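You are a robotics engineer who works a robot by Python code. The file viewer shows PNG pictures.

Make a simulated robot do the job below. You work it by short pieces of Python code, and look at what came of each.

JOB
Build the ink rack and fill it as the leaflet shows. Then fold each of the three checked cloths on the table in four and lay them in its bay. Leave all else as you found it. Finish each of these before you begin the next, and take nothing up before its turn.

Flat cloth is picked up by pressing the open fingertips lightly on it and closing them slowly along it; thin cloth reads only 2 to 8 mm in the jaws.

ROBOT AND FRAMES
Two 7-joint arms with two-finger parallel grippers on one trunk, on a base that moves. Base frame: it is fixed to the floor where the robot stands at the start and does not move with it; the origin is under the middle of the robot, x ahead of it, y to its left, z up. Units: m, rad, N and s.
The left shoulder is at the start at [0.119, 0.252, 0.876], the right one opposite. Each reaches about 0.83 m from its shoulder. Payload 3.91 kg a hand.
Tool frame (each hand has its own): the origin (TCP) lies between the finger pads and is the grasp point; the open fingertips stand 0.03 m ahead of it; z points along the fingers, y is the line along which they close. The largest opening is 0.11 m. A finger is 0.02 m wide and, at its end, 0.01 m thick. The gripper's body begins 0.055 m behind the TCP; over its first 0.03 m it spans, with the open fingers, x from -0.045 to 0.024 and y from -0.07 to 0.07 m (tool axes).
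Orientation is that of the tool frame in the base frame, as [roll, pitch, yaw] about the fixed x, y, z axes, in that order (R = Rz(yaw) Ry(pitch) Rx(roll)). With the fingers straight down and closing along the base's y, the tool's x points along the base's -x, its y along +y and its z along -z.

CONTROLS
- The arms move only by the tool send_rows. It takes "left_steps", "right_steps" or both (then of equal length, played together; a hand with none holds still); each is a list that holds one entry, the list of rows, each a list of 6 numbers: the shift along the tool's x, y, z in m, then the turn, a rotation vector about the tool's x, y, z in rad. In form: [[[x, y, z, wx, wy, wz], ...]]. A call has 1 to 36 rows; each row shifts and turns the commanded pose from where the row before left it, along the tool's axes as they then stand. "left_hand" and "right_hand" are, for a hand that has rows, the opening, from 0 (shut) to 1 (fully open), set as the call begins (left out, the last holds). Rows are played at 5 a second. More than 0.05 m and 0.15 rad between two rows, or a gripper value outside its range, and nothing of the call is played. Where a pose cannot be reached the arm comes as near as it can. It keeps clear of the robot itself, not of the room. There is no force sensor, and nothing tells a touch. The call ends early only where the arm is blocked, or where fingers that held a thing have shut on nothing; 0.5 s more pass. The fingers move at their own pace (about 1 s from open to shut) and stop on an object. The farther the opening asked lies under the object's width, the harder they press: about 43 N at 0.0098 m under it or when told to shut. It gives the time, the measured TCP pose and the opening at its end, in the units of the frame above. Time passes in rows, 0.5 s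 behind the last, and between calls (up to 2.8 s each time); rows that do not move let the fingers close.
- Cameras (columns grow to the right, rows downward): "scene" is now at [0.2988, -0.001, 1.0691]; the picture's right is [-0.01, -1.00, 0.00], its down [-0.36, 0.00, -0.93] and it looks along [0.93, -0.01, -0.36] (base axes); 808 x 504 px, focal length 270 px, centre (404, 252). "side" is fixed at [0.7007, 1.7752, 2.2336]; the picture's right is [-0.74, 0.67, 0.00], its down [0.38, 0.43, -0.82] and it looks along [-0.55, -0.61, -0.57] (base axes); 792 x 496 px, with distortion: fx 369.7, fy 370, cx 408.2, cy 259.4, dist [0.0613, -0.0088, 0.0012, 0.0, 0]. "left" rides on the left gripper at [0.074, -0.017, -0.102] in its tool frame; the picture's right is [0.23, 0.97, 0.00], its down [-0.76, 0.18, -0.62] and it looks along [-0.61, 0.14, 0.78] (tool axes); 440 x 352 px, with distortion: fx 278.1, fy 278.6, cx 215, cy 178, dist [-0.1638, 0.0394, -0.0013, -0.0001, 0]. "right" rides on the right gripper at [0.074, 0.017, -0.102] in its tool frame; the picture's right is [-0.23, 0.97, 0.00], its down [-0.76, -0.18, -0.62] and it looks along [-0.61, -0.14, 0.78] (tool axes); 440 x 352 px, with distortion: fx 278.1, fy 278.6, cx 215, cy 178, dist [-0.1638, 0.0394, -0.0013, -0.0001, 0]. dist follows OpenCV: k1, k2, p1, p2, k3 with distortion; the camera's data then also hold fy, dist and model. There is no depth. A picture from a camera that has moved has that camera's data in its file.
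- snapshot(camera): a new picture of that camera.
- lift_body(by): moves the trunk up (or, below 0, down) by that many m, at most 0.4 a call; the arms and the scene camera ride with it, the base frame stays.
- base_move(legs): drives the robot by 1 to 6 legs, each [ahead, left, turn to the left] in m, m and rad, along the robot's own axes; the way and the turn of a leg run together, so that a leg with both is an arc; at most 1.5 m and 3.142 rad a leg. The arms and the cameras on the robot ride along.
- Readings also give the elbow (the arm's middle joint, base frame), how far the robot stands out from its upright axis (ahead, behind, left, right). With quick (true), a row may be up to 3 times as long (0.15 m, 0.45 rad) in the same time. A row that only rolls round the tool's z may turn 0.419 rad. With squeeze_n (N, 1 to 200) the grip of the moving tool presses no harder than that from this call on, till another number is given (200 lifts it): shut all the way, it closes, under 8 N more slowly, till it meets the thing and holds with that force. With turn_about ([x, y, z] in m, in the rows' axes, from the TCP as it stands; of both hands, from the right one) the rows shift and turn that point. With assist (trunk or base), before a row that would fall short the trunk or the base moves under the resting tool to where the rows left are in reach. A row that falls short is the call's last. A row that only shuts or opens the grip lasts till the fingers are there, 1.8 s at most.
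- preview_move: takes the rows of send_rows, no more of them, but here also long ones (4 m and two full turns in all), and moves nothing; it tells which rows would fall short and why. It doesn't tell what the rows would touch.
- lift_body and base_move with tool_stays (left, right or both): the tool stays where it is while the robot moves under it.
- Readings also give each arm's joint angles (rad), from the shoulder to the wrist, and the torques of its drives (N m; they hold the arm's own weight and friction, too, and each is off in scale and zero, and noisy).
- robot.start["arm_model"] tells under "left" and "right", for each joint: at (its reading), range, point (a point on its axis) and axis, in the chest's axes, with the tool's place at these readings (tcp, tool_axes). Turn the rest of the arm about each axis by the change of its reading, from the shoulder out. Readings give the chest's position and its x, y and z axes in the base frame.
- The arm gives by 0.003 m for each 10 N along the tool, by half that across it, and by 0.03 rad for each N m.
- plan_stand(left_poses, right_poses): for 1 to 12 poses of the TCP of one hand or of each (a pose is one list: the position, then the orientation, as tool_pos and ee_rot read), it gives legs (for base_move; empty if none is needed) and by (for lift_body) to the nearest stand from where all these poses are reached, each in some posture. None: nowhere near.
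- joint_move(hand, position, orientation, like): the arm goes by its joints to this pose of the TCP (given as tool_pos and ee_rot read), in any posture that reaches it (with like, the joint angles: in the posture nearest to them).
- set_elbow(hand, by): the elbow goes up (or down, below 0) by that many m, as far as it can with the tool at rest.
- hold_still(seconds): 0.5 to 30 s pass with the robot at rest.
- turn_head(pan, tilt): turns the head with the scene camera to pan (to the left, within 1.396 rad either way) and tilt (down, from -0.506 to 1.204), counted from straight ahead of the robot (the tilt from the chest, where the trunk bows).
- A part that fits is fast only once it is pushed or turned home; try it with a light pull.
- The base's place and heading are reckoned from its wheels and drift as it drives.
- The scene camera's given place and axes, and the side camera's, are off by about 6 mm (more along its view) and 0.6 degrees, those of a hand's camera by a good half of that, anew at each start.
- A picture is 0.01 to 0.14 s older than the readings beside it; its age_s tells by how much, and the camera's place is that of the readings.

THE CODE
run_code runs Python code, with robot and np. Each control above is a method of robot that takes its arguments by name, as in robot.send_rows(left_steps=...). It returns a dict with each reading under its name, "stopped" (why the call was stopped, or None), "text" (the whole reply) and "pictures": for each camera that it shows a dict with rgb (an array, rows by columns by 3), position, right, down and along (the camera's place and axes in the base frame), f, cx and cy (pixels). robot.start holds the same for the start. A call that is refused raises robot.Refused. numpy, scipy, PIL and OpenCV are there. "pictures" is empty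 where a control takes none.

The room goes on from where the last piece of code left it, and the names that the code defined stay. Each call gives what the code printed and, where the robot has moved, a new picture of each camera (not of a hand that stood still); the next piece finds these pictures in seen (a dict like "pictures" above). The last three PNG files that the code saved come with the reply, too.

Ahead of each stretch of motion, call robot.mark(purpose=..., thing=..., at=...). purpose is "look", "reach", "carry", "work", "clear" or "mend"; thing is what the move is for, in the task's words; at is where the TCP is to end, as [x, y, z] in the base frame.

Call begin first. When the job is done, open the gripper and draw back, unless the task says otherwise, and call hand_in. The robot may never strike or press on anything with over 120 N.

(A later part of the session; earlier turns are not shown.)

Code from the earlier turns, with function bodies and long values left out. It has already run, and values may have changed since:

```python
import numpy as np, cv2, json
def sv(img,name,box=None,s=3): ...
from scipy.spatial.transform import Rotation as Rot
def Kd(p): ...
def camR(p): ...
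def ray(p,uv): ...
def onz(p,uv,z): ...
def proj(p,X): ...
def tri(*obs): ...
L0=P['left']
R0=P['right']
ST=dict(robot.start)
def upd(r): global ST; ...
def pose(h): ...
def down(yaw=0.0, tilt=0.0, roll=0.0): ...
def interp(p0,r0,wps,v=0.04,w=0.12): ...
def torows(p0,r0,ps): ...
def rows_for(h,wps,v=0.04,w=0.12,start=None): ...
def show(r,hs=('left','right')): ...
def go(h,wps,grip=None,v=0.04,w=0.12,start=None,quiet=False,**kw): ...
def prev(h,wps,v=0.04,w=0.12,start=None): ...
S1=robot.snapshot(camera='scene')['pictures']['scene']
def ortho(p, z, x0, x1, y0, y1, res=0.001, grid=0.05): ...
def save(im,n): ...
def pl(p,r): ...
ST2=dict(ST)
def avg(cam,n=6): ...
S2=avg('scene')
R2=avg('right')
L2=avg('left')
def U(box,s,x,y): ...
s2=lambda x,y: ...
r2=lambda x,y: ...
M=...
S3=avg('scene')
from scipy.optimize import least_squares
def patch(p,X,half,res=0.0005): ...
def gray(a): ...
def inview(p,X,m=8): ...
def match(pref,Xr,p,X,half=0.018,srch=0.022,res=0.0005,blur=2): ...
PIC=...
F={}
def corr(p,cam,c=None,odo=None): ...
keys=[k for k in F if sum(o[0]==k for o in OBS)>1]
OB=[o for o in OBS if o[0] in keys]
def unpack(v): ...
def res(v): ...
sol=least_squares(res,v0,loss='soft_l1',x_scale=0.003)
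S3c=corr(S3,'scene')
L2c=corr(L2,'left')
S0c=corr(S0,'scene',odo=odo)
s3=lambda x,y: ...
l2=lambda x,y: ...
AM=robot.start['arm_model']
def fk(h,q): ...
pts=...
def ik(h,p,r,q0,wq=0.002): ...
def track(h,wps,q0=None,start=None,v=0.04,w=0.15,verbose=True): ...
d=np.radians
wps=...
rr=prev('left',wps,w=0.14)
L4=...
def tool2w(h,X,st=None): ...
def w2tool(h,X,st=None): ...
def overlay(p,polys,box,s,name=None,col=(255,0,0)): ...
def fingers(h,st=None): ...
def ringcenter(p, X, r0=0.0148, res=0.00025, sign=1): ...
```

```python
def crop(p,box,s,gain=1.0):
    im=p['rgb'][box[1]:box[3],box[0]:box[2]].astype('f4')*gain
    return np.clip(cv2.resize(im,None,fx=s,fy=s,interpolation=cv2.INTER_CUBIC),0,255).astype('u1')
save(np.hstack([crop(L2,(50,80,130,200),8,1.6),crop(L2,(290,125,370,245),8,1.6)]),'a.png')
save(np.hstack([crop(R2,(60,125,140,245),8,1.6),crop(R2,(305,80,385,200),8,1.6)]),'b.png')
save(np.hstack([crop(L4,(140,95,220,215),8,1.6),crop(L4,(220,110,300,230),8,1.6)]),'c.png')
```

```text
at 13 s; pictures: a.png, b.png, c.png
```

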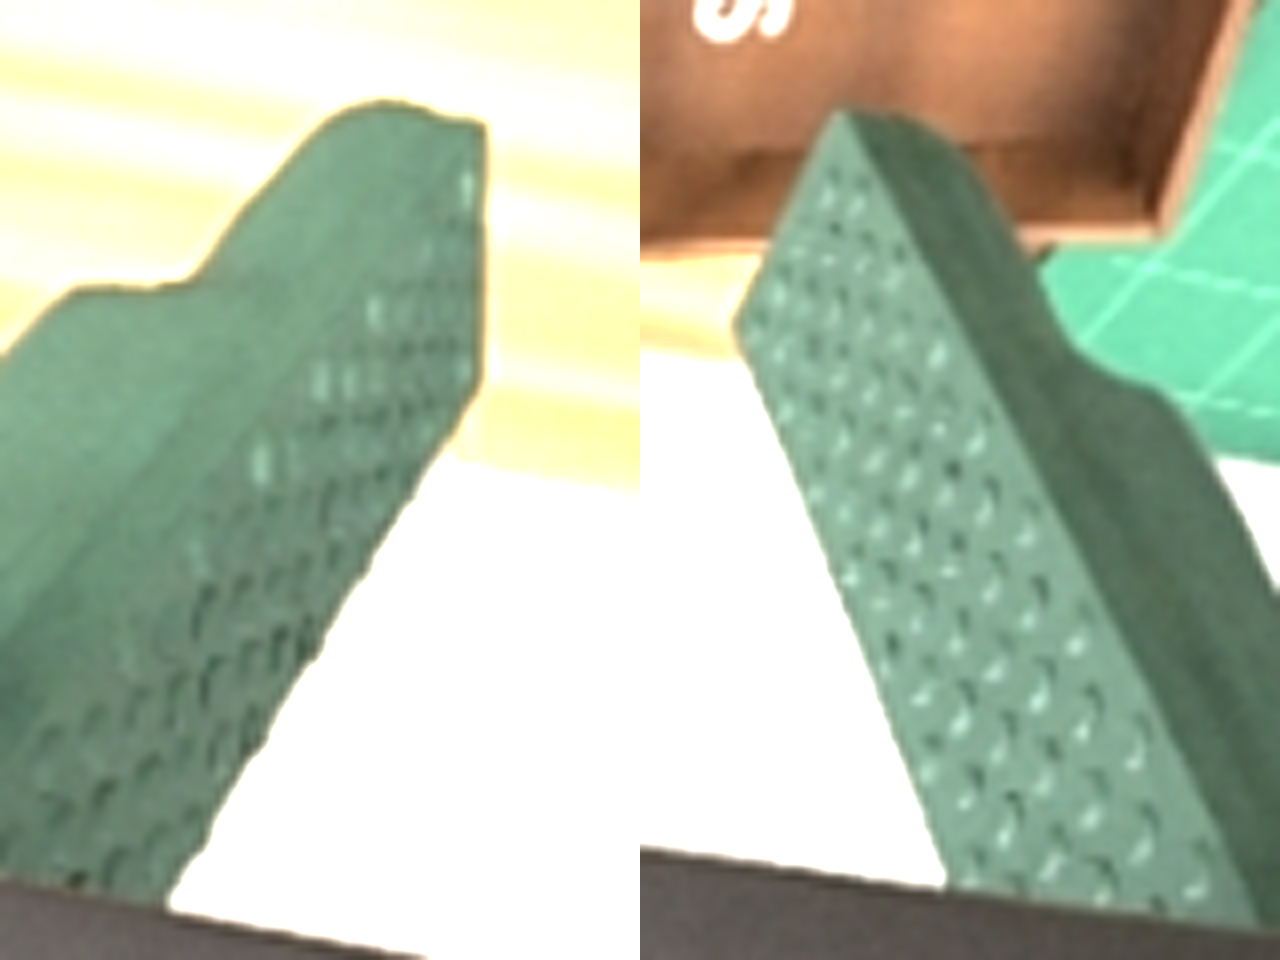

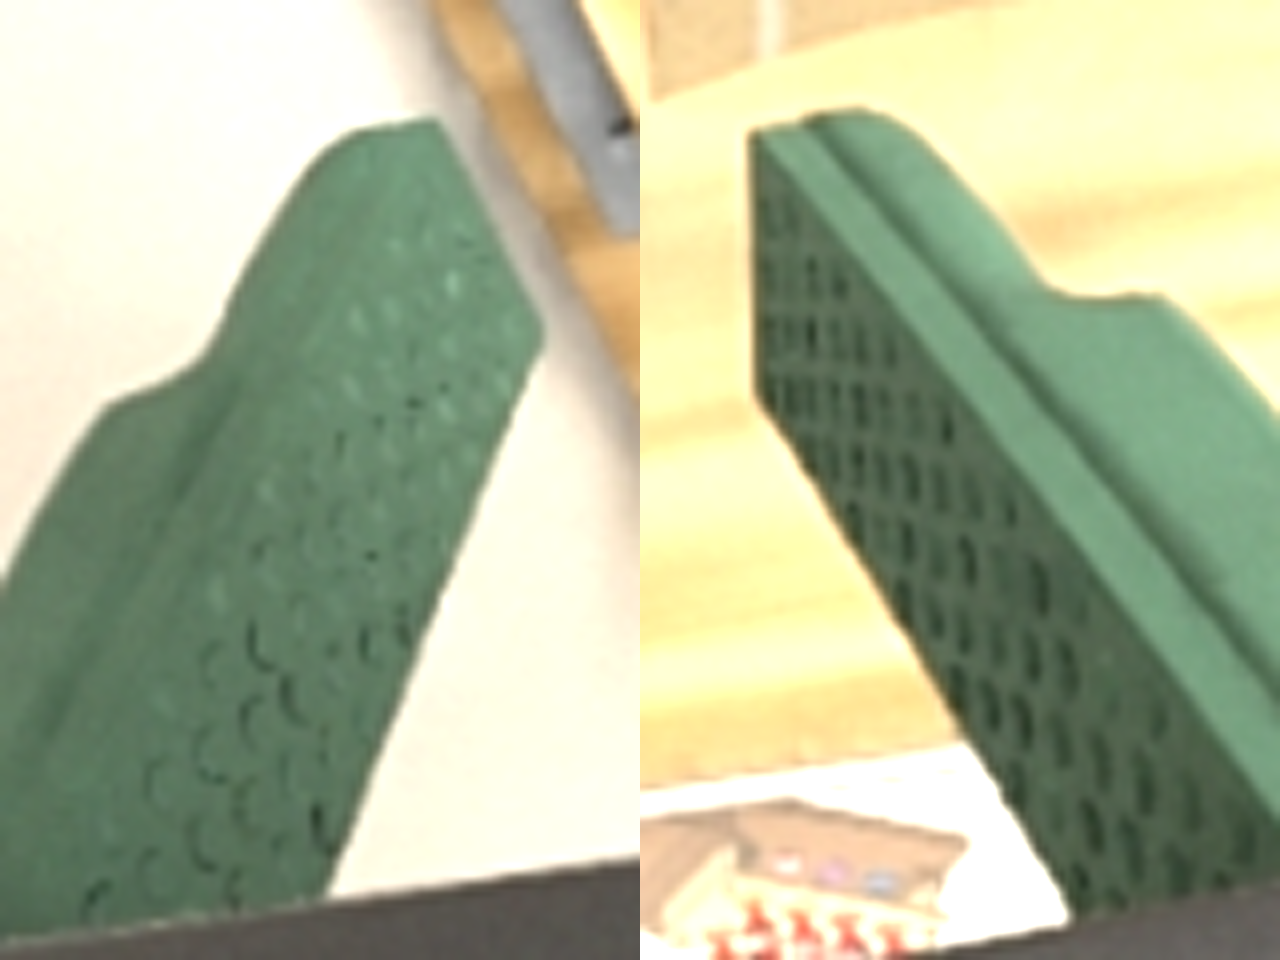

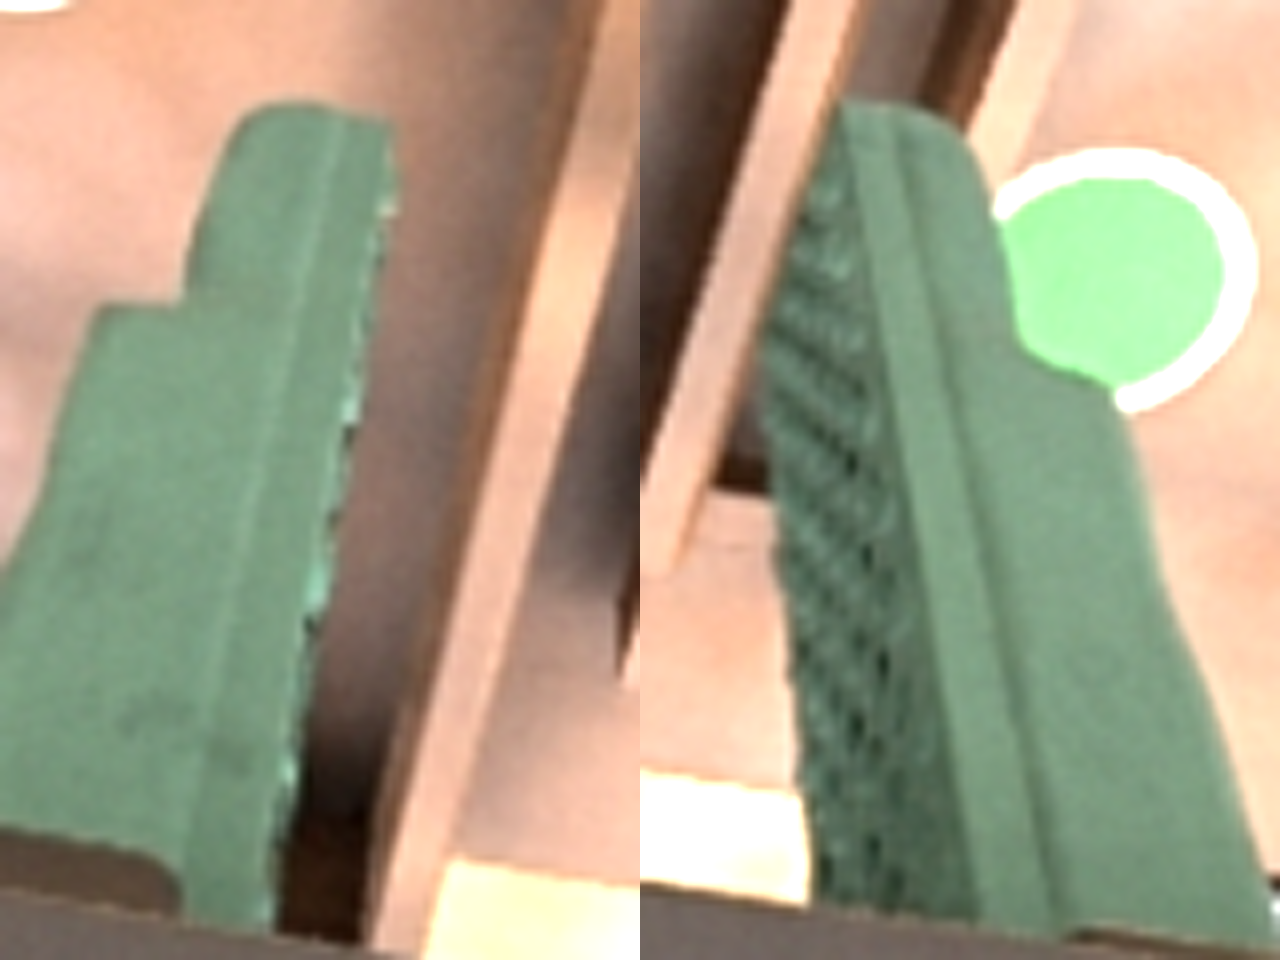

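```python
def tocam(p,h,st):
    Rt=Rot.from_euler('xyz',st[h+'_ee_rot']);q=dict(p)
    q['position']=w2tool(h,p['position'],st);q['right'],q['down'],q['along']=(Rt.inv().as_matrix()@camR(p)).T
    return q
L4raw=avg('left');S4raw=avg('scene')
TC={}
for h,lst in {'left':[(L0,robot.start),(L2,ST2),(L4raw,ST)],'right':[(R0,robot.start),(R2,ST2)]}.items():
    qs=[tocam(p,h,st) for p,st in lst];q={k:v for k,v in qs[0].items() if k!='rgb'}
    for k in('position','right','down','along'): q[k]=np.mean([a[k] for a in qs],0)
    print(h,[a['position'] for a in qs],[a['along'] for a in qs]);TC[h]=q
FO=[('left',.11,-1,1,'c',U((50,80),8,487,121)),('left',.11,-1,-1,'c',U((50,80),8,484,384)),('left',.11,-1,-1,'e',U((50,80),8,168,908)),
('left',.11,1,1,'c',U((290,125),8,202,106)),('left',.11,1,-1,'c',U((290,125),8,92,325)),('left',.11,1,-1,'e',U((290,125),8,307,886)),('left',.11,1,1,'e',U((290,125),8,618,925)),
('left',.0278,-1,1,'c',U((140,95),8,392,119)),('left',.0278,1,1,'c',U((220,110),8,201,99)),('left',.0278,1,1,'e',U((220,110),8,340,925)),
('right',.11,-1,1,'c',U((60,125),8,437,116)),('right',.11,-1,-1,'c',U((60,125),8,546,332)),('right',.11,-1,-1,'e',U((60,125),8,328,897)),
('right',.11,1,1,'c',U((305,80),8,108,130)),('right',.11,1,-1,'c',U((305,80),8,114,398)),('right',.11,1,-1,'e',U((305,80),8,432,918)),('right',.11,1,1,'e',U((305,80),8,630,828))]
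def fres(cal,fg):
    out=[]
    for h,w,sy,sx,ty,uv in FO:
        q=corr(TC[h],h,cal[h]);X=np.array([sx*fg[0],sy*(w/2+fg[1]),fg[2]])
        if ty=='c': out+=list((proj(q,X)[0]-uv)/0.3)
        else:
            o,v=ray(q,uv);n=np.cross(v,[0,0,1.]);n/=np.linalg.norm(n);out.append(n@(X-o)/0.00015)
    return np.r_[out,(fg-np.array([0.01,0,0.03]))/0.001]
PIC['L4']=(L4raw,'left',1);pns=list(PIC)
for k in['d2','d3','d4','clo']:
    Xm,c=match(PIC[F[k][0]][0],F[k][1],L4raw,F[k][1],F[k][2],0.02);print(k,c,Xm)
    if c>0.8: OB.append((k,'L4',proj(L4raw,Xm)[0]))
def res2(v): return np.r_[res(v[:-3]),fres(unpack(v[:-3])[0],v[-3:])]
v0=np.r_[sol.x[:24+48],np.zeros(6),sol.x[24+48:],0.01,0,0.03]
sol2=least_squares(res2,v0,loss='soft_l1',x_scale=0.003)
cal,odo,zs,per,BP=unpack(sol2.x[:-3]);FG=sol2.x[-3:];print(sol2.cost,cal,odo,zs,FG);print(dict(zip(pns,per)));print(fres(cal,FG))
CAL={k:v.copy() for k,v in cal.items()};ODO0=odo.copy();BP=dict(zip(keys,BP))
L4=corr(L4raw,'left');S3c=corr(S3,'scene');L2c=corr(L2,'left');S2c=corr(S2,'scene');R2c=corr(R2,'right')
for k in['d0','d1','d2','d3','d4']:
    print(k,BP[k],ringcenter(L4,BP[k]),ringcenter(S3c,BP[k]))
u3=lambda x,y:U((0,0),3,x,y)
zb=zs[1]
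for k,(uv,z) in {'wall in a':((722,0),.029),'wall out a':((752,0),.029),'wall in b':((558,640),.029),'wall out b':((578,645),.029),'rail1 out':((806,42),.016),'rail1 in':((833,49),.016),'rail2 in':((893,67),.016),'rail2 out':((918,76),.016),'rail1 out L':((655,541),.016),'rail1 in L':((672,545),.016)}.items():
    X=onz(L4,u3(*uv),z+zb);print(k,X,w2tool('left',X))
```

```text
left [array([ 0.0734, -0.0182, -0.102 ]), array([ 0.0736, -0.0187, -0.1017]), array([ 0.0746, -0.0169, -0.102 ])] [array([-0.6068,  0.1422,  0.782 ]), array([-0.6075,  0.1434,  0.7813]), array([-0.6075,  0.1399,  0.7819])]
right [array([ 0.0747,  0.0166, -0.1018]), array([ 0.0748,  0.017 , -0.1017])] [array([-0.6078, -0.1399,  0.7817]), array([-0.6076, -0.1416,  0.7815])]
d2 0.9853510856628418 [0.7155 0.1099 0.79  ]
d3 0.9018160700798035 [0.7382 0.0549 0.79  ]
d4 0.935107409954071 [0.6966 0.0393 0.79  ]
clo 0.9413133263587952 [0.902  0.1529 0.79  ]
25.036138732261367 {'scene': array([-0.0003,  0.0035,  0.0021,  0.0059, -0.0008, -0.0091]), 'left': array([ 0.0029,  0.0021,  0.0001,  0.0007, -0.0078, -0.0009]), 'right': array([-0.001 ,  0.002 ,  0.0003,  0.0008,  0.0079, -0.0005])} [-0.0034  0.0015 -0.0005] [0.7802 0.7954 0.8052] [0.0097 0.0012 0.0305]
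{'S0': array([-0.0002,  0.0002,  0.0004,  0.    ,  0.0001,  0.    ]), 'S1': array([ 0.0003,  0.    , -0.    , -0.0003, -0.0001, -0.0001]), 'L0': array([-0.0019, -0.002 , -0.0001,  0.0039, -0.0001,  0.0023]), 'R0': array([ 0.0018,  0.0003,  0.    , -0.0004,  0.0039, -0.    ]), 'S2': array([-0.0001, -0.0001,  0.    ,  0.0003,  0.0001,  0.0002]), 'S3': array([-0.    , -0.    , -0.0004,  0.    , -0.0001, -0.0003]), 'L2': array([-0.0002, -0.0007, -0.0002,  0.0011, -0.0006, -0.0001]), 'R2': array([ 0.0023,  0.0009, -0.0013, -0.0001,  0.0034,  0.0006]), 'L4': array([-0.0012, -0.0009,  0.0002,  0.0005, -0.0012,  0.0017])}
[-0.0192  0.5071 -0.2234  0.3783 -1.0878 -0.672  -0.2851 -0.2526 -0.3116
 -0.1254  0.3657  0.897   1.82    0.5695 -0.4102  0.4315 -0.361  -0.5172
 -0.0756  0.4524  0.46    0.4748  0.6818 -0.3567 -1.7636 -1.0345  0.406
 -0.2568  1.2265  0.5328]
d0 [0.7601 0.1252 0.7954] (array([0.7582, 0.1248, 0.7954]), np.float64(0.014571642720533655)) (array([0.7605, 0.1246, 0.7954]), np.float64(0.014539352208066954))
d1 [0.7813 0.0727 0.7954] (array([0.7792, 0.0723, 0.7954]), np.float64(0.014581380986816538)) (array([0.7812, 0.0723, 0.7954]), np.float64(0.014537097767686918))
d2 [0.7195 0.1097 0.7954] (array([0.7182, 0.1087, 0.7954]), np.float64(0.014794035791790476)) (array([0.7205, 0.1088, 0.7954]), np.float64(0.014360158878360143))
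d3 [0.7411 0.0562 0.7954] (array([0.7392, 0.0562, 0.7954]), np.float64(0.01442837372008382)) (array([0.7412, 0.0565, 0.7954]), np.float64(0.014230355924063005))
d4 [0.7009 0.0412 0.7953] (array([0.699 , 0.0402, 0.7953]), np.float64(0.014528355370151076)) (array([0.7011, 0.0405, 0.7953]), np.float64(0.014489290769356749))
wall in a [0.8504 0.0583 0.8244] [0.0649 0.0003 0.06  ]
wall out a [0.8462 0.0552 0.8244] [0.0661 0.0054 0.06  ]
wall in b [0.7917 0.2073 0.8244] [-0.0952 -0.0018  0.0596]
wall out b [0.7861 0.2057 0.8244] [-0.0959  0.004   0.0597]
rail1 out [0.8315 0.0548 0.8114] [0.0609 0.0191 0.0731]
rail1 in [0.8265 0.0526 0.8114] [0.061  0.0245 0.0731]
rail2 in [0.8149 0.0479 0.8114] [0.061  0.0371 0.0732]
rail2 out [0.8098 0.046  0.8114] [0.0608 0.0425 0.0732]
rail1 out L [0.7841 0.1713 0.8114] [-0.0649  0.0188  0.0728]
rail1 in L [0.7795 0.1698 0.8114] [-0.0652  0.0237  0.0728]
at 13 s; pictures: none, as the robot has not moved
```

```python
TC['left']['position']=np.array([0.074,-0.0174,-0.102]);TC['right']['position']=np.array([0.0743,0.0170,-0.102])
def mirror(v): return np.array(v)*np.array([1,-1,1])
al=(3*TC['left']['along']+2*mirror(TC['right']['along']))/5;dn=(3*TC['left']['down']+2*mirror(TC['right']['down']))/5
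al/=np.linalg.norm(al);dn-=al*(al@dn);dn/=np.linalg.norm(dn)
TCo={h:dict(TC[h]) for h in TC}
TC['left'].update(along=al,down=dn,right=np.cross(dn,al));TC['right'].update(along=mirror(al),down=mirror(dn),right=np.cross(mirror(dn),mirror(al)))
TC['left']['position']=np.array([0.0741,-0.0172,-0.102]);TC['right']['position']=np.array([0.0741,0.0172,-0.102])
def fres2(v): return np.r_[fres({'left':v[:6],'right':v[6:12]},v[12:]),(v[:6]-CAL['left'])/np.r_[[0.002]*3,[0.002]*3],(v[6:12]-CAL['right'])/np.r_[[0.002]*3,[0.002]*3]]
s_=least_squares(fres2,np.r_[CAL['left'],CAL['right'],FG],x_scale=0.002);print(s_.x,s_.cost)
CAL['left']=s_.x[:6];CAL['right']=s_.x[6:12];FG=s_.x[12:]
def cam(c,n=4):
    # calibrated picture; a hand camera's place is taken from the tool reading, and p['T'] is the same camera in tool axes
    p=avg(c,n)
    if c=='scene': return corr(p,c)
    T=corr(TC[c],c);T['rgb']=p['rgb']
    pos,R=pose(c);q=dict(p);q['position']=R.apply(T['position'])+pos;q['right'],q['down'],q['along']=(R.as_matrix()@camR(T)).T
    q['T']=T;q['st']=dict(ST);return q
g=tool2w('left',[-0.002,0.0010,0.0]);g[2]=0.833
robot.mark(purpose='reach',thing='ink rack base',at=list(g))
r=go('left',[([g[0],g[1],0.862],down(d(112)),0.008),(g,None,0.008)],grip=0.0125/0.11)
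print(ST['left_joint torques'])
L5=cam('left');sv(L5['rgb'],'a.png',(120,40,320,240),5)
```

```text
[ 0.0022  0.0022 -0.0001 -0.     -0.008  -0.0006 -0.0014  0.0018 -0.0001
  0.0015  0.0077 -0.0001  0.0098  0.0012  0.0301] 6.82759493548063
stopped: None t 15.1
left [0.8247, 0.1195, 0.8337] [-3.136, -0.002, -1.19] w 0.0129 q [2.302, 0.908, -1.588, 1.541, -1.518, 1.623, -0.559] el [0.559, 0.2761, 1.005]
[17.72, -0.64, 9.2, -0.89, -0.01, -0.09, 0.02]
at 15 s; pictures: scene, left, side, a.png
```

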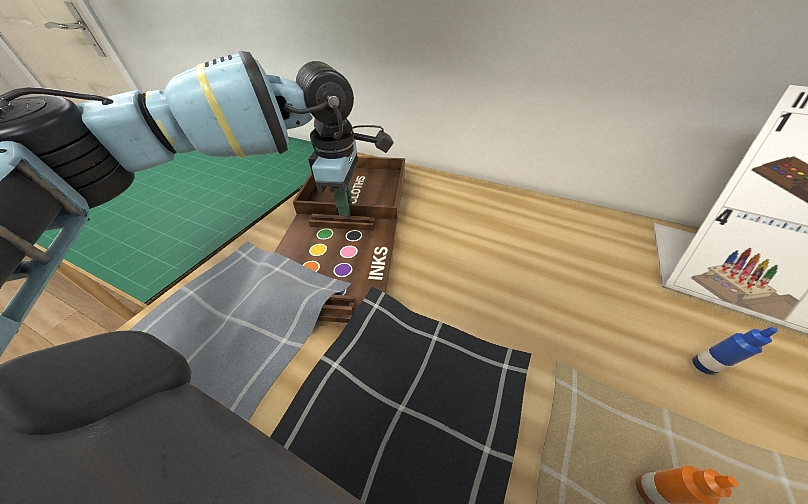

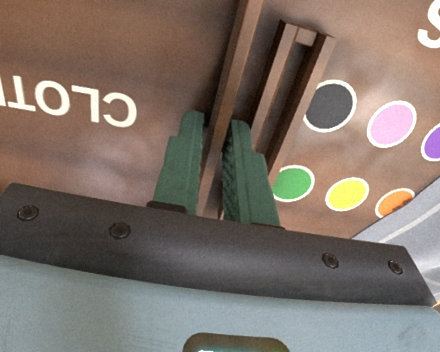

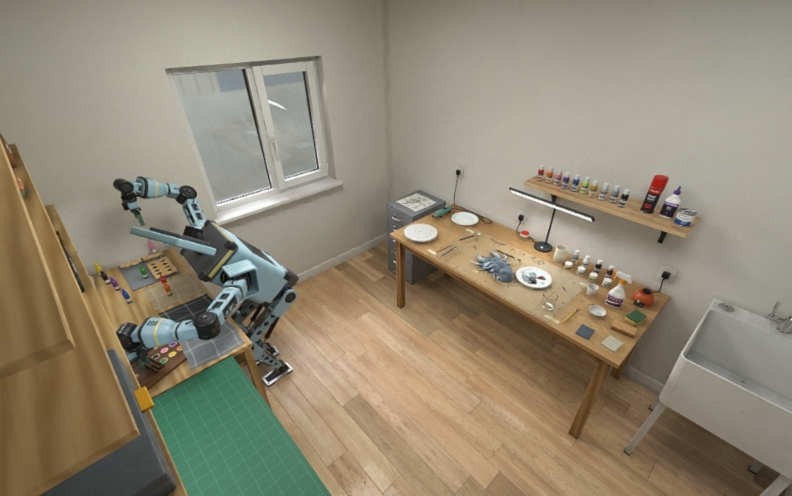

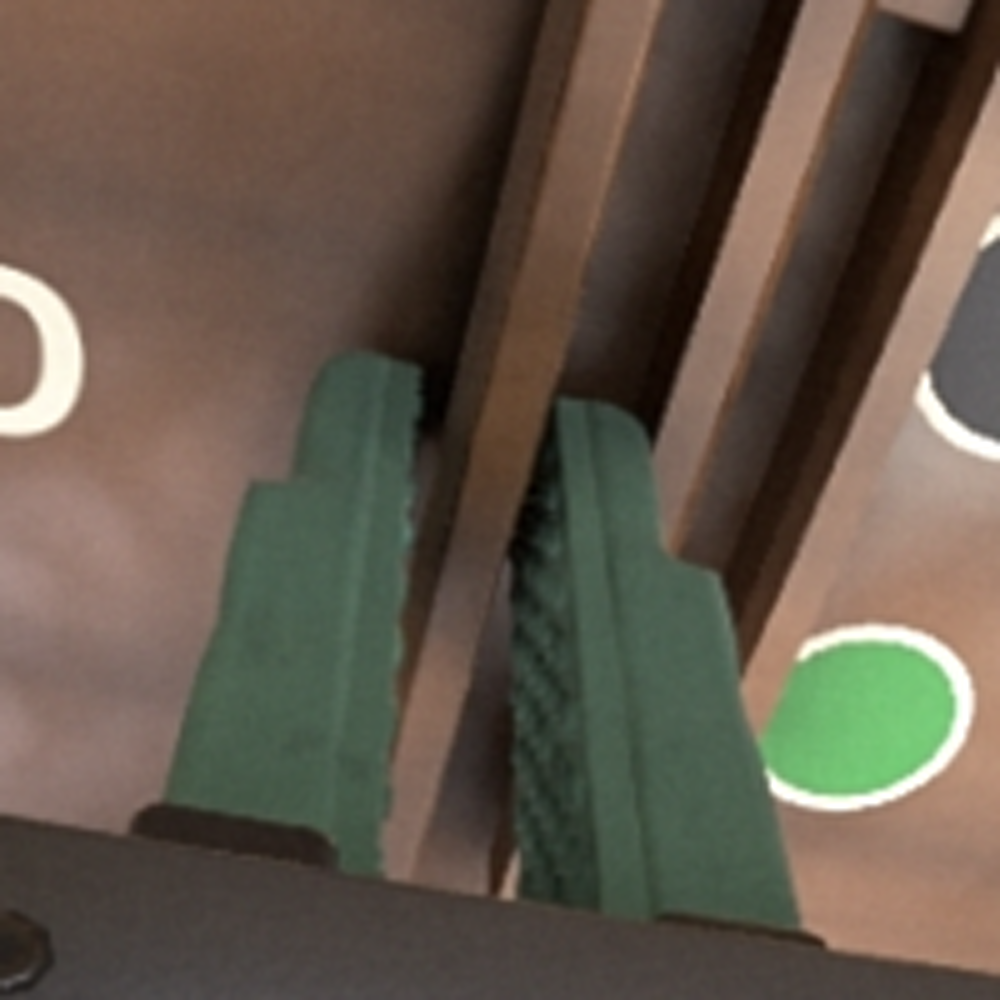

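```python
def grip(h,v,n=1,**kw):
    r=upd(robot.send_rows(**{h+'_steps':[[[0.]*6]*n],h+'_hand':float(v)},**kw));show(r,(h,));return r
def rel(h,dw,n=1,grip=None,**kw):
    # shift the commanded pose by dw (base axes) in n rows
    R=pose(h)[1];row=[float(a) for a in R.inv().apply(np.array(dw,float)/n)]+[0.,0.,0.]
    a={h+'_steps':[[row]*n]}
    if grip is not None:a[h+'_hand']=float(grip)
    r=upd(robot.send_rows(**a,**kw));show(r,(h,));print('tq',ST[h+'_joint torques']);return r
grip('left',0)
robot.mark(purpose='carry',thing='ink rack base',at=[0.83,-0.10,0.833])
rel('left',[0.002,0,0.010],2)
S5=cam('scene');L5=cam('left')
save(np.hstack([crop(S3c,(260,140,430,340),4),crop(S5,(260,140,430,340),4)]),'a.png')
```

```text
stopped: None t 15.7
left [0.8245, 0.1195, 0.8337] [-3.138, -0.001, -1.189] w 0.0056 q [2.302, 0.908, -1.588, 1.541, -1.518, 1.625, -0.559] el [0.559, 0.2761, 1.005]
stopped: None t 17.4
left [0.8258, 0.1195, 0.8436] [-3.134, -0.002, -1.191] w 0.0056 q [2.339, 0.902, -1.609, 1.536, -1.499, 1.63, -0.56] el [0.5588, 0.2749, 1.0119]
tq [23.24, -1.0, 13.07, -1.36, 0.1, 0.02, 0.04]
at 17 s; pictures: scene, left, side, a.png
```

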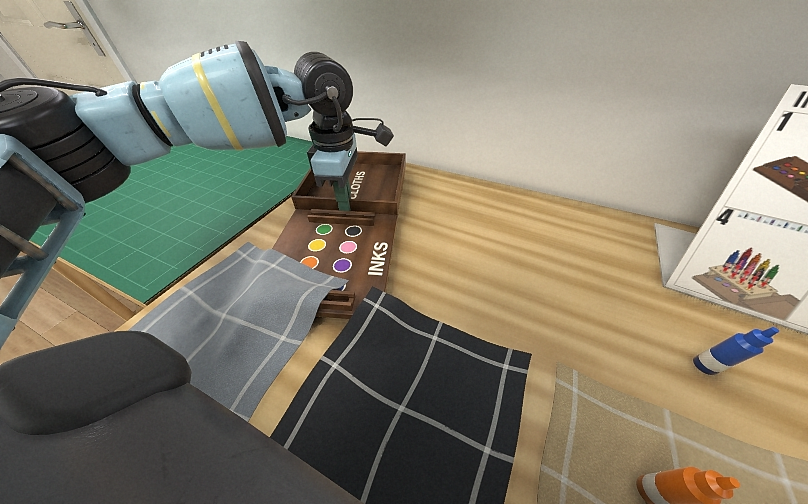

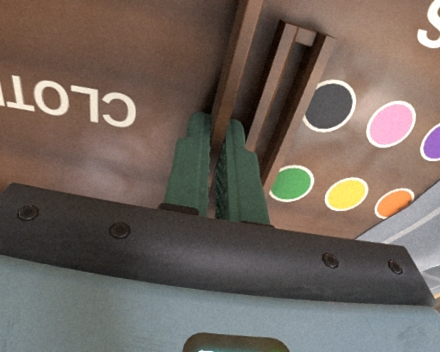

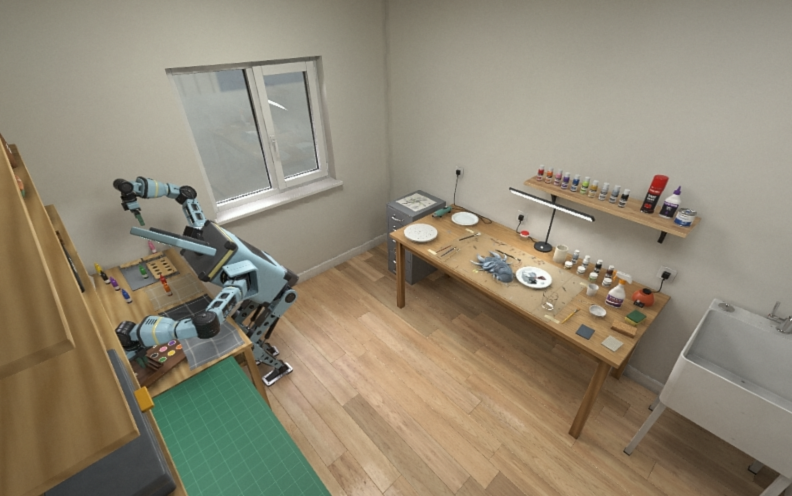

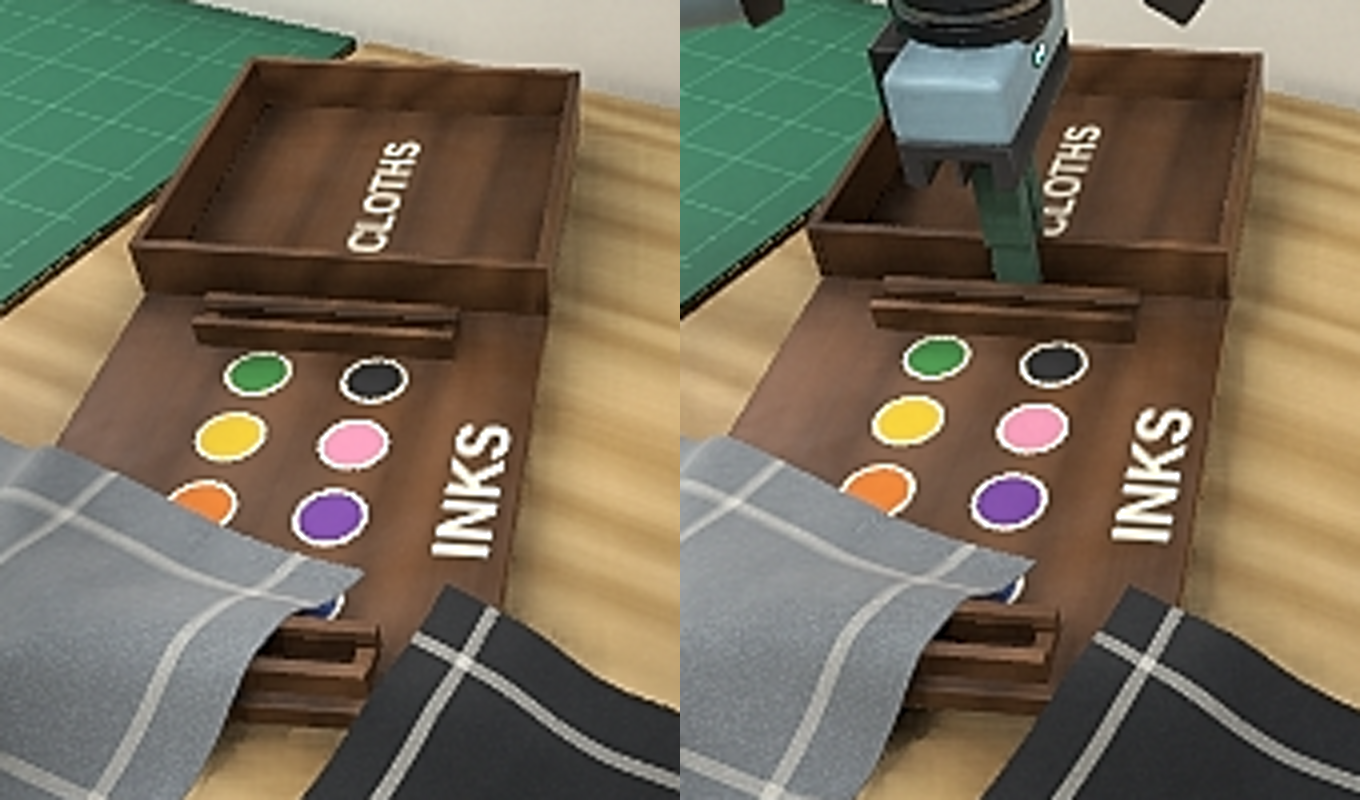

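```python
def corners(c,yaw):
    u=np.array([np.cos(yaw),np.sin(yaw)]);w=np.array([-u[1],u[0]])
    return np.array([np.array(c[:2])+a*u+b*w for a,b in[(-.24,.104),(-.24,-.104),(.207,-.104),(.207,.104)]])
path=[([0.872,0.125,0.8436],22),([0.878,0.125,0.8436],36),([0.895,0.115,0.8436],52),([0.90,0.10,0.8436],66)]
for c,y in path: print(y,corners(c,d(y)).round(3).tolist())
r=go('left',[(c,down(d(y+90)),0.012) for c,y in path],w=0.06)
```

```text
22 [[0.611, 0.132], [0.688, -0.061], [1.103, 0.106], [1.025, 0.299]]
36 [[0.623, 0.068], [0.745, -0.1], [1.107, 0.163], [0.984, 0.331]]
52 [[0.665, -0.01], [0.829, -0.138], [1.104, 0.214], [0.94, 0.342]]
66 [[0.707, -0.077], [0.897, -0.162], [1.079, 0.247], [0.889, 0.331]]
stopped: None t 21.7
left [0.9003, 0.0999, 0.8437] [-3.141, 0.005, -0.421] w 0.0056 q [2.334, 0.648, -1.634, 1.117, -1.489, 1.628, 0.045] el [0.6129, 0.2099, 1.0151]
at 22 s; pictures: scene, left, side
```

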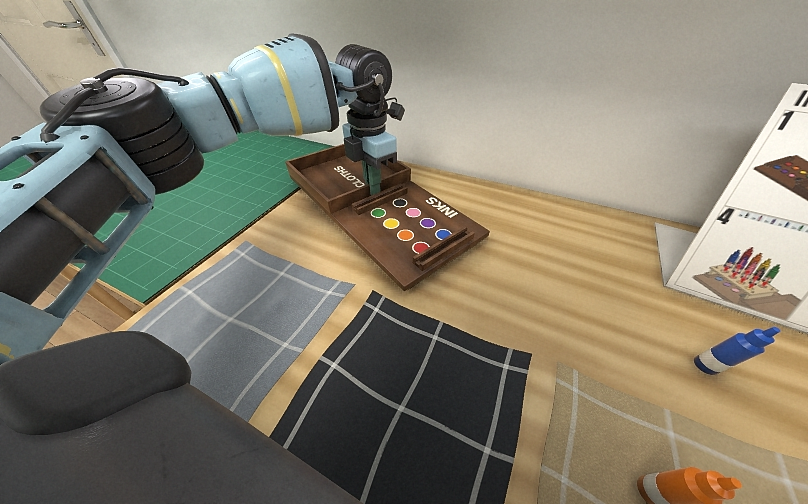

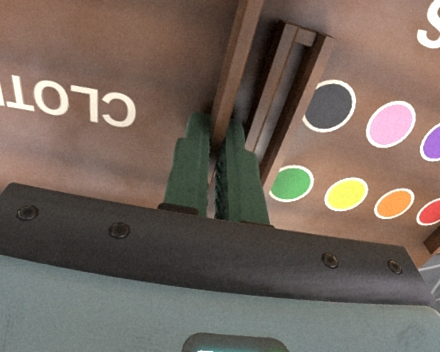

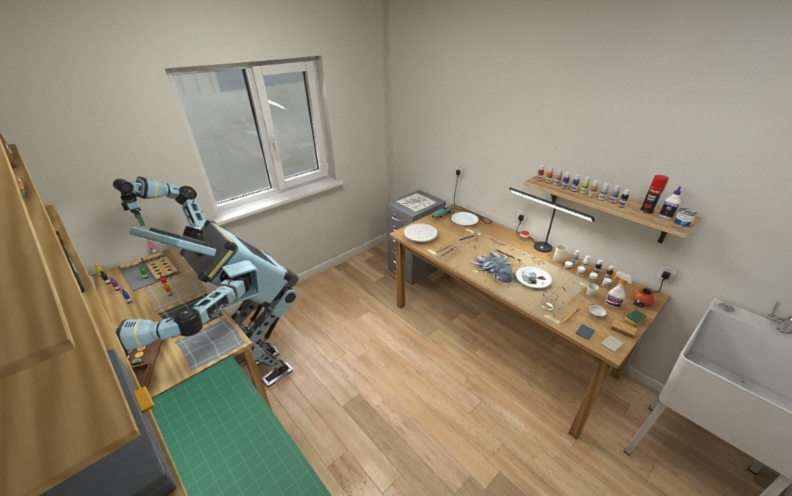

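```python
r=go('left',[([0.875,0.03,0.8436],down(d(172)),0.03),([0.83,-0.11,0.8436],down(d(180)),0.03),([0.83,-0.11,0.8332],None,0.004)],w=0.08)
print(ST['left_joint torques'])
L6=cam('left')
```

```text
stopped: None t 24.3
left [0.8308, -0.11, 0.8338] [-3.14, -0.005, -0.002] w 0.0056 q [2.323, 0.41, -1.621, 1.45, -1.473, 1.578, 1.031] el [0.647, 0.1379, 1.0189]
[23.97, -0.92, 11.52, -1.18, 0.28, 0.14, 0.0]
at 24 s; pictures: scene, left, side
```

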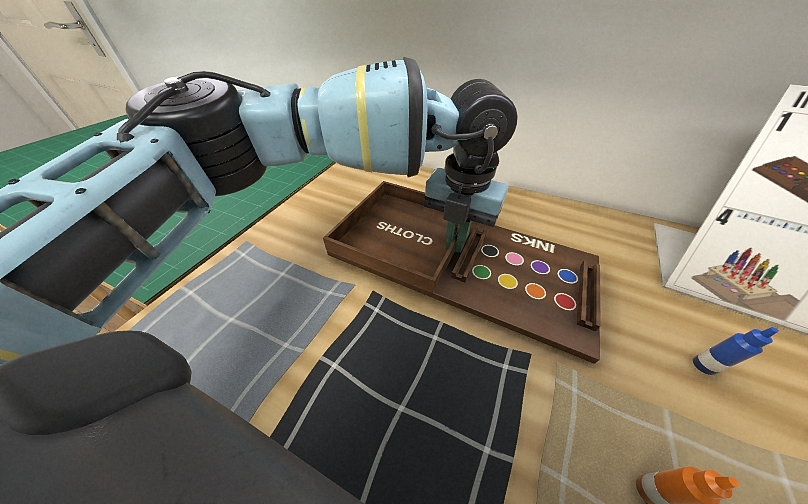

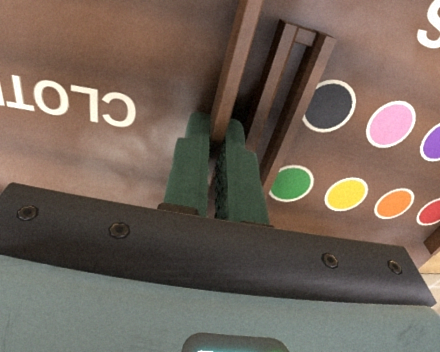

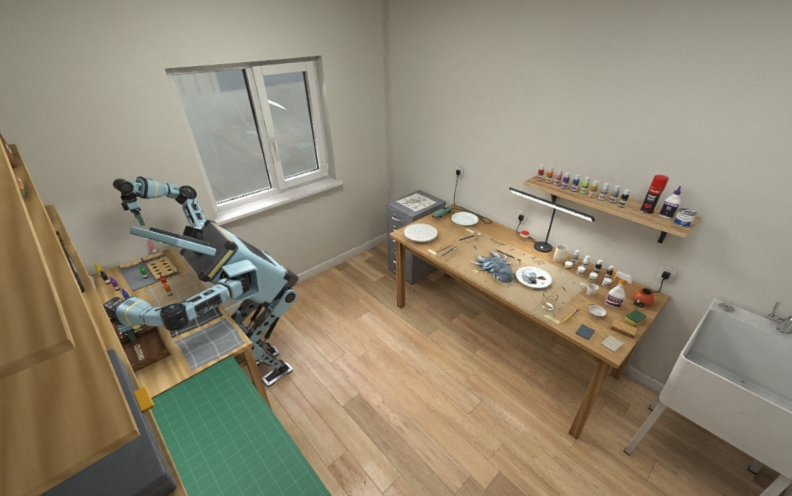

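```python
for k,(a,b) in M.items():
    X,e=tri((S2c,s2(*a)),(R2c,r2(*b)));print(k,X,round(e[0]*1000,1), onz(R2c,r2(*b),0.805))
for uv in [(1260,520),(1030,440),(100,60)]: print('table edge',onz(S2c,s2(*uv),0.779))
for uv in [(60,10),(250,400),(500,870)]: print('table edge R',onz(R2c,r2(*uv),0.779))
S1c=corr(S1,'scene',odo=ODO0)
print('pink tip',tri((S2c,s2(983,106)),(R2c,r2(58,402)),(S1c,U((420,180),9,1020,75))))
print('pink label top',tri((S2c,s2(918,303)),(R2c,r2(195,312))))
print('shelf bracket at wall',tri((S2c,(372,136)),(S1c,(380,100))),'shelf corner',tri((S2c,(461,82)),(S1c,(446,51))))
Rx=lambda a:Rot.from_euler('x',a)
print('right')
q=track('right',[([0.597,-0.86,0.93],down(0)),([0.597,-0.862,0.825],None),([0.597,-0.85,0.95],None),([0.70,-0.55,1.0],Rx(d(30))*down(0)),([0.74,-0.28,0.93],Rx(d(60))*down(0))])
print('left')
q=track('left',[([0.83,-0.11,0.90],None),([0.72,-0.20,1.0],Rx(d(-30))*down(np.pi)),([0.72,-0.25,0.96],None),([0.83,-0.33,0.90],down(np.pi)),([0.83,-0.33,0.85],down(np.pi))])
```

```text
A near-wall [ 0.5257 -0.8867  0.8005] 0.0 [ 0.5254 -0.8846  0.805 ]
A near-pin [ 0.5244 -0.845   0.804 ] 0.2 [ 0.5245 -0.8446  0.805 ]
A far-pin [ 0.6358 -0.8447  0.7986] 0.4 [ 0.6334 -0.8425  0.805 ]
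A far-wall [ 0.6356 -0.8817  0.8038] 0.2 [ 0.635  -0.8812  0.805 ]
B near-pin [ 0.647  -0.8437  0.7973] 0.5 [ 0.6439 -0.8409  0.805 ]
B near-wall [ 0.6457 -0.8805  0.8048] 0.7 [ 0.6449 -0.8804  0.805 ]
B far-wall [ 0.7569 -0.8786  0.8023] 0.7 [ 0.7545 -0.8774  0.805 ]
B far-pin [ 0.7571 -0.8388  0.8   ] 1.0 [ 0.7531 -0.837   0.805 ]
T c1 [ 0.5196 -0.8006  0.8026] 0.5 [ 0.519 -0.8    0.805]
T c2 [ 0.6377 -0.7975  0.8006] 0.4 [ 0.6359 -0.7964  0.805 ]
T c3 [ 0.6303 -0.5834  0.7998] 0.0 [ 0.6287 -0.5845  0.805 ]
T h1 [ 0.5376 -0.7882  0.8021] 0.5 [ 0.5368 -0.7875  0.805 ]
T h2 [ 0.6184 -0.7855  0.802 ] 0.8 [ 0.6167 -0.7849  0.805 ]
T h3 [ 0.6116 -0.596   0.8009] 0.8 [ 0.6097 -0.5968  0.805 ]
H a [ 0.5483 -0.7577  0.8019] 0.6 [ 0.5474 -0.7572  0.805 ]
H b [ 0.6049 -0.756   0.8017] 0.9 [ 0.6032 -0.7555  0.805 ]
H c [ 0.6005 -0.6262  0.8003] 0.8 [ 0.5986 -0.6269  0.805 ]
H d [ 0.5454 -0.6718  0.8008] 0.5 [ 0.5444 -0.6719  0.805 ]
pinktip [ 0.5605 -0.9369  0.8801] 1.1 [ 0.5725 -0.9878  0.805 ]
greentip [ 0.6687 -0.659   0.8812] 1.3 [ 0.7023 -0.6552  0.805 ]
mat [ 0.5175 -0.9147  0.7828] 0.3 [ 0.5161 -0.9037  0.805 ]
mat2 [ 0.803  -0.9347  0.7277] 4.0 [ 0.7542 -0.8975  0.805 ]
table edge [ 0.4595 -0.9324  0.779 ]
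table edge [ 0.5192 -0.9253  0.779 ]
table edge [ 0.8819 -0.9275  0.779 ]
table edge R [ 0.4599 -0.9376  0.779 ]
table edge R [ 0.5972 -0.9329  0.779 ]
table edge R [ 0.8189 -0.9226  0.779 ]
pink tip (array([ 0.5611, -0.9357,  0.8809]), [0.00038049359774249144, 0.0020054570198278486, 0.001642417308291619])
pink label top (array([ 0.5582, -0.9185,  0.8154]), [0.0009466062563888487, 0.0009466062563886061])
shelf bracket at wall (array([ 1.1529, -0.8428,  1.1344]), [0.0001943493616703207, 0.0001943493616699871]) shelf corner (array([ 0.8584, -0.8488,  1.2488]), [0.0005816776879954529, 0.0005816776879954878])
right
[ 0.597 -0.86   0.93 ] err 0.0000 q [ 1.28  1.91 -0.54  1.61  1.85 -1.68 -0.13] margin 0.32 el [ 0.3  -0.79  1.08]
[ 0.597 -0.862  0.825] err 0.0000 q [ 1.28  1.9  -0.84  1.69  1.82 -1.38 -0.13] margin 0.63 el [ 0.3  -0.79  1.07]
[ 0.597 -0.85   0.95 ] err 0.0000 q [ 1.23  1.94 -0.46  1.62  1.88 -1.71 -0.11] margin 0.30 el [ 0.3  -0.79  1.09]
[ 0.7  -0.55  1.  ] err 0.0000 q [ 0.4   2.14  0.39  1.81  2.62 -1.33  0.35] margin 0.24 el [ 0.41 -0.75  1.16]
[ 0.74 -0.28  0.93] err 0.0000 q [-0.41  2.36  1.03  1.95  2.86 -0.55  0.36] margin 0.00 el [ 0.56 -0.69  1.1 ]
left
[ 0.83 -0.11  0.9 ] err 0.0000 q [ 2.42  0.4  -1.57  1.41 -1.4   1.68  1.02] margin 0.33 el [0.64 0.13 1.05]
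[ 0.72 -0.2   1.  ] err 0.0000 q [ 2.43  0.51 -1.29  1.79 -1.18  1.39  1.35] margin 0.54 el [0.63 0.17 1.06]
[ 0.72 -0.25  0.96] err 0.0000 q [ 2.38  0.39 -1.36  1.77 -1.27  1.29  1.41] margin 0.58 el [0.64 0.13 1.05]
[ 0.83 -0.33  0.9 ] err 0.0001 q [ 2.43 -0.3  -1.6   0.67 -1.36  1.68  0.98] margin 0.10 el [ 0.63 -0.09  1.05]
[ 0.83 -0.33  0.85] err 0.0000 q [ 2.35 -0.27 -1.64  0.75 -1.39  1.6   1.01] margin 0.13 el [ 0.64 -0.08  1.03]
at 24 s; pictures: none, as the robot has not moved
```

```python
def ikall(h,p,r,n=40,seed=0):
    rng=np.random.default_rng(seed);lo,hi=np.array(AM[h]['range']).T;out=[]
    for i in range(n):
        q,e,er=ik(h,np.array(p),r,rng.uniform(lo,hi),wq=0.0003)
        if e<0.001 and er<0.01: out.append(q)
    return out
def lst(h,qs):
    lo,hi=np.array(AM[h]['range']).T
    for q in sorted(qs,key=lambda q:(q[5]>0,q[1])): print(np.round(q,2),'m %.2f'%np.min(np.minimum(q-lo,hi-q)),'el',np.round(fk(h,q)[2][3],2))
lst('right',[q for q in ikall('right',[0.597,-0.86,0.93],down(0),50) if q[5]<0])
print('left');q=track('left',[([0.83,-0.11,0.90],None),([0.72,-0.20,1.0],Rx(d(-30))*down(np.pi,d(-20))),([0.72,-0.25,0.96],None),([0.83,-0.33,0.90],down(np.pi,d(-20))),([0.83,-0.33,0.85],None),([0.83,-0.14,0.85],None)])
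wpsR=[([0.597,-0.86,0.93],down(0)),([0.597,-0.862,0.825],None),([0.597,-0.85,0.95],None),([0.70,-0.55,1.0],Rx(d(30))*down(0)),([0.74,-0.28,0.93],Rx(d(60))*down(0))]
prev('right',wpsR,v=0.05,w=0.15);
```

```text
[ 2.53  0.17  1.43  1.61 -1.89 -1.64 -1.81] m 0.37 el [ 0.64 -0.56  1.09]
[ 2.97  0.19  1.81  1.61 -2.35 -1.24 -1.56] m 0.00 el [ 0.57 -0.56  1.2 ]
[ 2.97  0.19  1.81  1.61 -2.35 -1.24 -1.56] m 0.00 el [ 0.57 -0.56  1.2 ]
[ 2.19  0.27  1.14  1.61 -1.57 -2.01 -1.87] m 0.00 el [ 0.65 -0.58  0.99]
[-1.08  1.43  2.11  1.61  1.61 -1.96 -0.09] m 0.05 el [ 0.32 -0.81  1.  ]
[-0.78  1.45  1.86  1.61  1.57 -2.01 -0.09] m 0.00 el [ 0.32 -0.81  0.99]
[-0.78  1.45  1.86  1.61  1.57 -2.01 -0.09] m 0.00 el [ 0.32 -0.81  0.99]
[-0.78  1.45  1.86  1.61  1.57 -2.01 -0.09] m 0.00 el [ 0.32 -0.81  0.99]
[ 2.36  1.7  -1.29  1.61  1.57 -2.01 -0.09] m 0.00 el [ 0.32 -0.81  0.99]
[ 2.09  1.71 -1.06  1.61  1.61 -1.96 -0.09] m 0.04 el [ 0.32 -0.81  1.  ]
[ 2.03  1.72 -1.01  1.61  1.61 -1.95 -0.09] m 0.05 el [ 0.32 -0.81  1.  ]
[ 1.47  1.82 -0.62  1.61  1.75 -1.79 -0.11] m 0.21 el [ 0.3  -0.8   1.05]
[ 1.34  1.88 -0.56  1.61  1.81 -1.73 -0.12] m 0.28 el [ 0.3  -0.79  1.07]
[ 0.92  2.19 -0.55  1.61  2.17 -1.37 -0.28] m 0.37 el [ 0.31 -0.75  1.16]
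left
[ 0.83 -0.11  0.9 ] err 0.0000 q [ 2.42  0.4  -1.57  1.41 -1.4   1.68  1.02] margin 0.33 el [0.64 0.13 1.05]
[ 0.72 -0.2   1.  ] err 0.0000 q [ 2.49  0.56 -1.33  2.02 -1.53  1.29  1.64] margin 0.48 el [0.62 0.18 1.07]
[ 0.72 -0.25  0.96] err 0.0000 q [ 2.44  0.42 -1.4   2.   -1.66  1.23  1.74] margin 0.52 el [0.64 0.14 1.06]
[ 0.83 -0.33  0.9 ] err 0.0000 q [ 2.46 -0.14 -1.63  1.14 -1.64  1.49  1.29] margin 0.26 el [ 0.65 -0.04  1.06]
[ 0.83 -0.33  0.85] err 0.0000 q [ 2.39 -0.14 -1.68  1.18 -1.69  1.43  1.33] margin 0.26 el [ 0.65 -0.04  1.04]
[ 0.83 -0.14  0.85] err 0.0000 q [ 2.42  0.42 -1.71  1.7  -1.72  1.39  1.3 ] margin 0.54 el [0.64 0.14 1.05]
25 every row is in reach
at 24 s; pictures: scene, side
```

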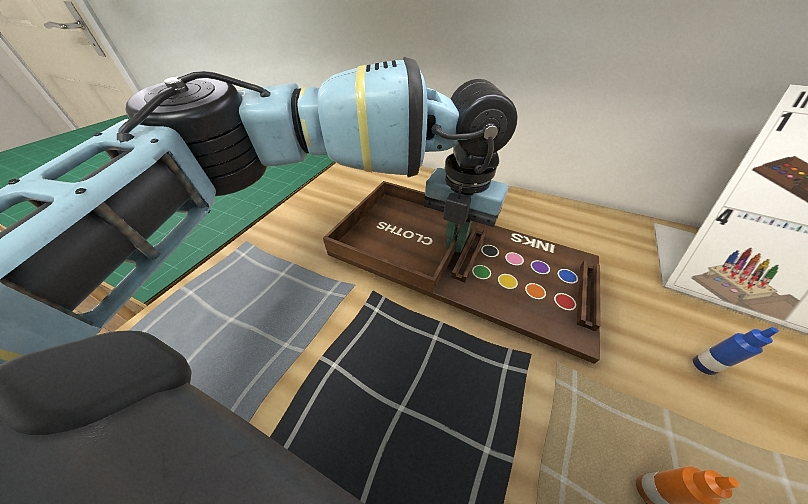

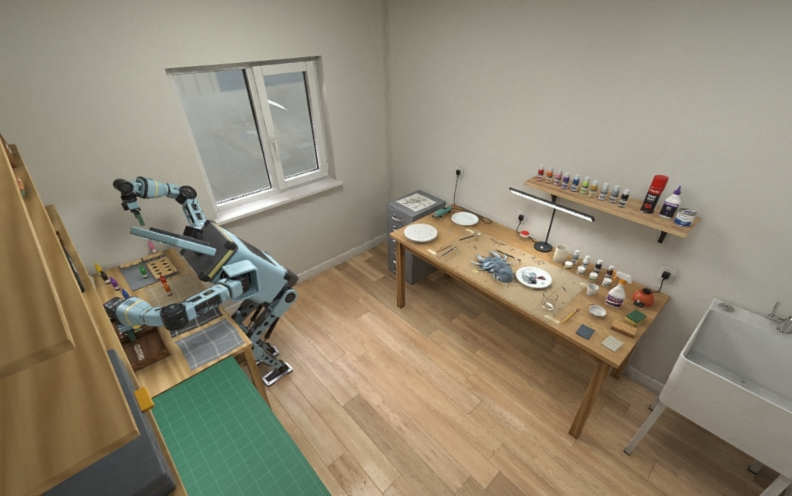

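```python
def resample(p0,r0,ps,n):
    if len(ps)==n: return ps
    allp=[(p0,r0)]+ps;out=[]
    for t in np.linspace(0,len(ps),n+1)[1:]:
        i=min(int(np.floor(t-1e-9)),len(ps)-1);f=t-i;(pa,ra),(pb,rb)=allp[i],allp[i+1]
        out.append((pa+(pb-pa)*f,ra*Rot.from_rotvec((ra.inv()*rb).as_rotvec()*f)))
    return out
def go2(wl,wr,gl=None,gr=None,v=0.04,w=0.12,stretch=True,preview=False,**kw):
    sl,sr=pose('left'),pose('right');pl_,pr_=interp(*sl,wl,v,w),interp(*sr,wr,v,w);n=max(len(pl_),len(pr_))
    if stretch: pl_,pr_=resample(*sl,pl_,n),resample(*sr,pr_,n)
    else: pl_+= [pl_[-1]]*(n-len(pl_));pr_+=[pr_[-1]]*(n-len(pr_))
    a,b=torows(*sl,pl_),torows(*sr,pr_)
    if preview:
        r=robot.preview_move(left_steps=[a],right_steps=[b]);print(n,r['text']);return r
    for i in range(0,n,36):
        k={'left_steps':[a[i:i+36]],'right_steps':[b[i:i+36]]}
        if gl is not None:k['left_hand']=float(gl)
        if gr is not None:k['right_hand']=float(gr)
        r=upd(robot.send_rows(**k,**kw))
        if r.get('stopped'): print(r['text']);break
    show(r);return r
robot.mark(purpose='clear',thing='ink rack base',at=[0.83,-0.11,0.885])
grip('left',0.0125/0.11)
rel('left',[0,0,0.045],2)
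Pc=np.array([0.74,-0.24,0.93]);Rh=Rx(d(-30));hax=Rh.apply([0,0,1.])
RL=Rh*down(np.pi,d(-20))
preL=Pc+hax*0.10+np.array([-0.03,0,0])
print(preL)
robot.mark(purpose='reach',thing='first side panel',at=[0.597,-0.858,0.91])
wl=[(preL,RL)];wr=[([0.597,-0.85,1.0],down(0)),([0.597,-0.858,0.91],down(0))]
rr=go2(wl,wr,preview=True)
if 'every row' in rr['text']:
    go2(wl,wr,gl=0.035/0.11,gr=0.06/0.11)
    upd(robot.turn_head(pan=-0.45,tilt=0.72))
    R7=cam('right');S7=cam('scene')
    sv(R7['rgb'],'a.png',None,3)
```

```text
stopped: None t 25.3
left [0.8309, -0.1099, 0.8329] [-3.14, -0.005, 0.005] w 0.0126 q [2.321, 0.41, -1.621, 1.45, -1.473, 1.576, 1.038] el [0.6471, 0.138, 1.0178]
stopped: None t 26.2
left [0.8314, -0.1093, 0.8777] [-3.14, -0.005, 0.007] w 0.0126 q [2.384, 0.401, -1.581, 1.419, -1.426, 1.649, 1.025] el [0.6448, 0.135, 1.0388]
tq [20.52, -0.5, 8.92, -1.93, 0.11, 0.02, 0.0]
[ 0.71   -0.19    1.0166]
9 every row is in reach
stopped: None t 28.4
left [0.7096, -0.1903, 1.0169] [2.588, -0.299, 0.18] w 0.0347 q [2.536, 0.586, -1.316, 2.033, -1.464, 1.3, 1.634] el [0.6071, 0.1927, 1.083]
right [0.5975, -0.8584, 0.9102] [-3.138, 0.002, 3.141] w 0.0602 q [1.171, 1.984, -0.572, 1.639, 1.922, -1.543, -0.152] el [0.297, -0.7838, 1.098]
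at 30 s; pictures: scene, right, left, side, a.png
```

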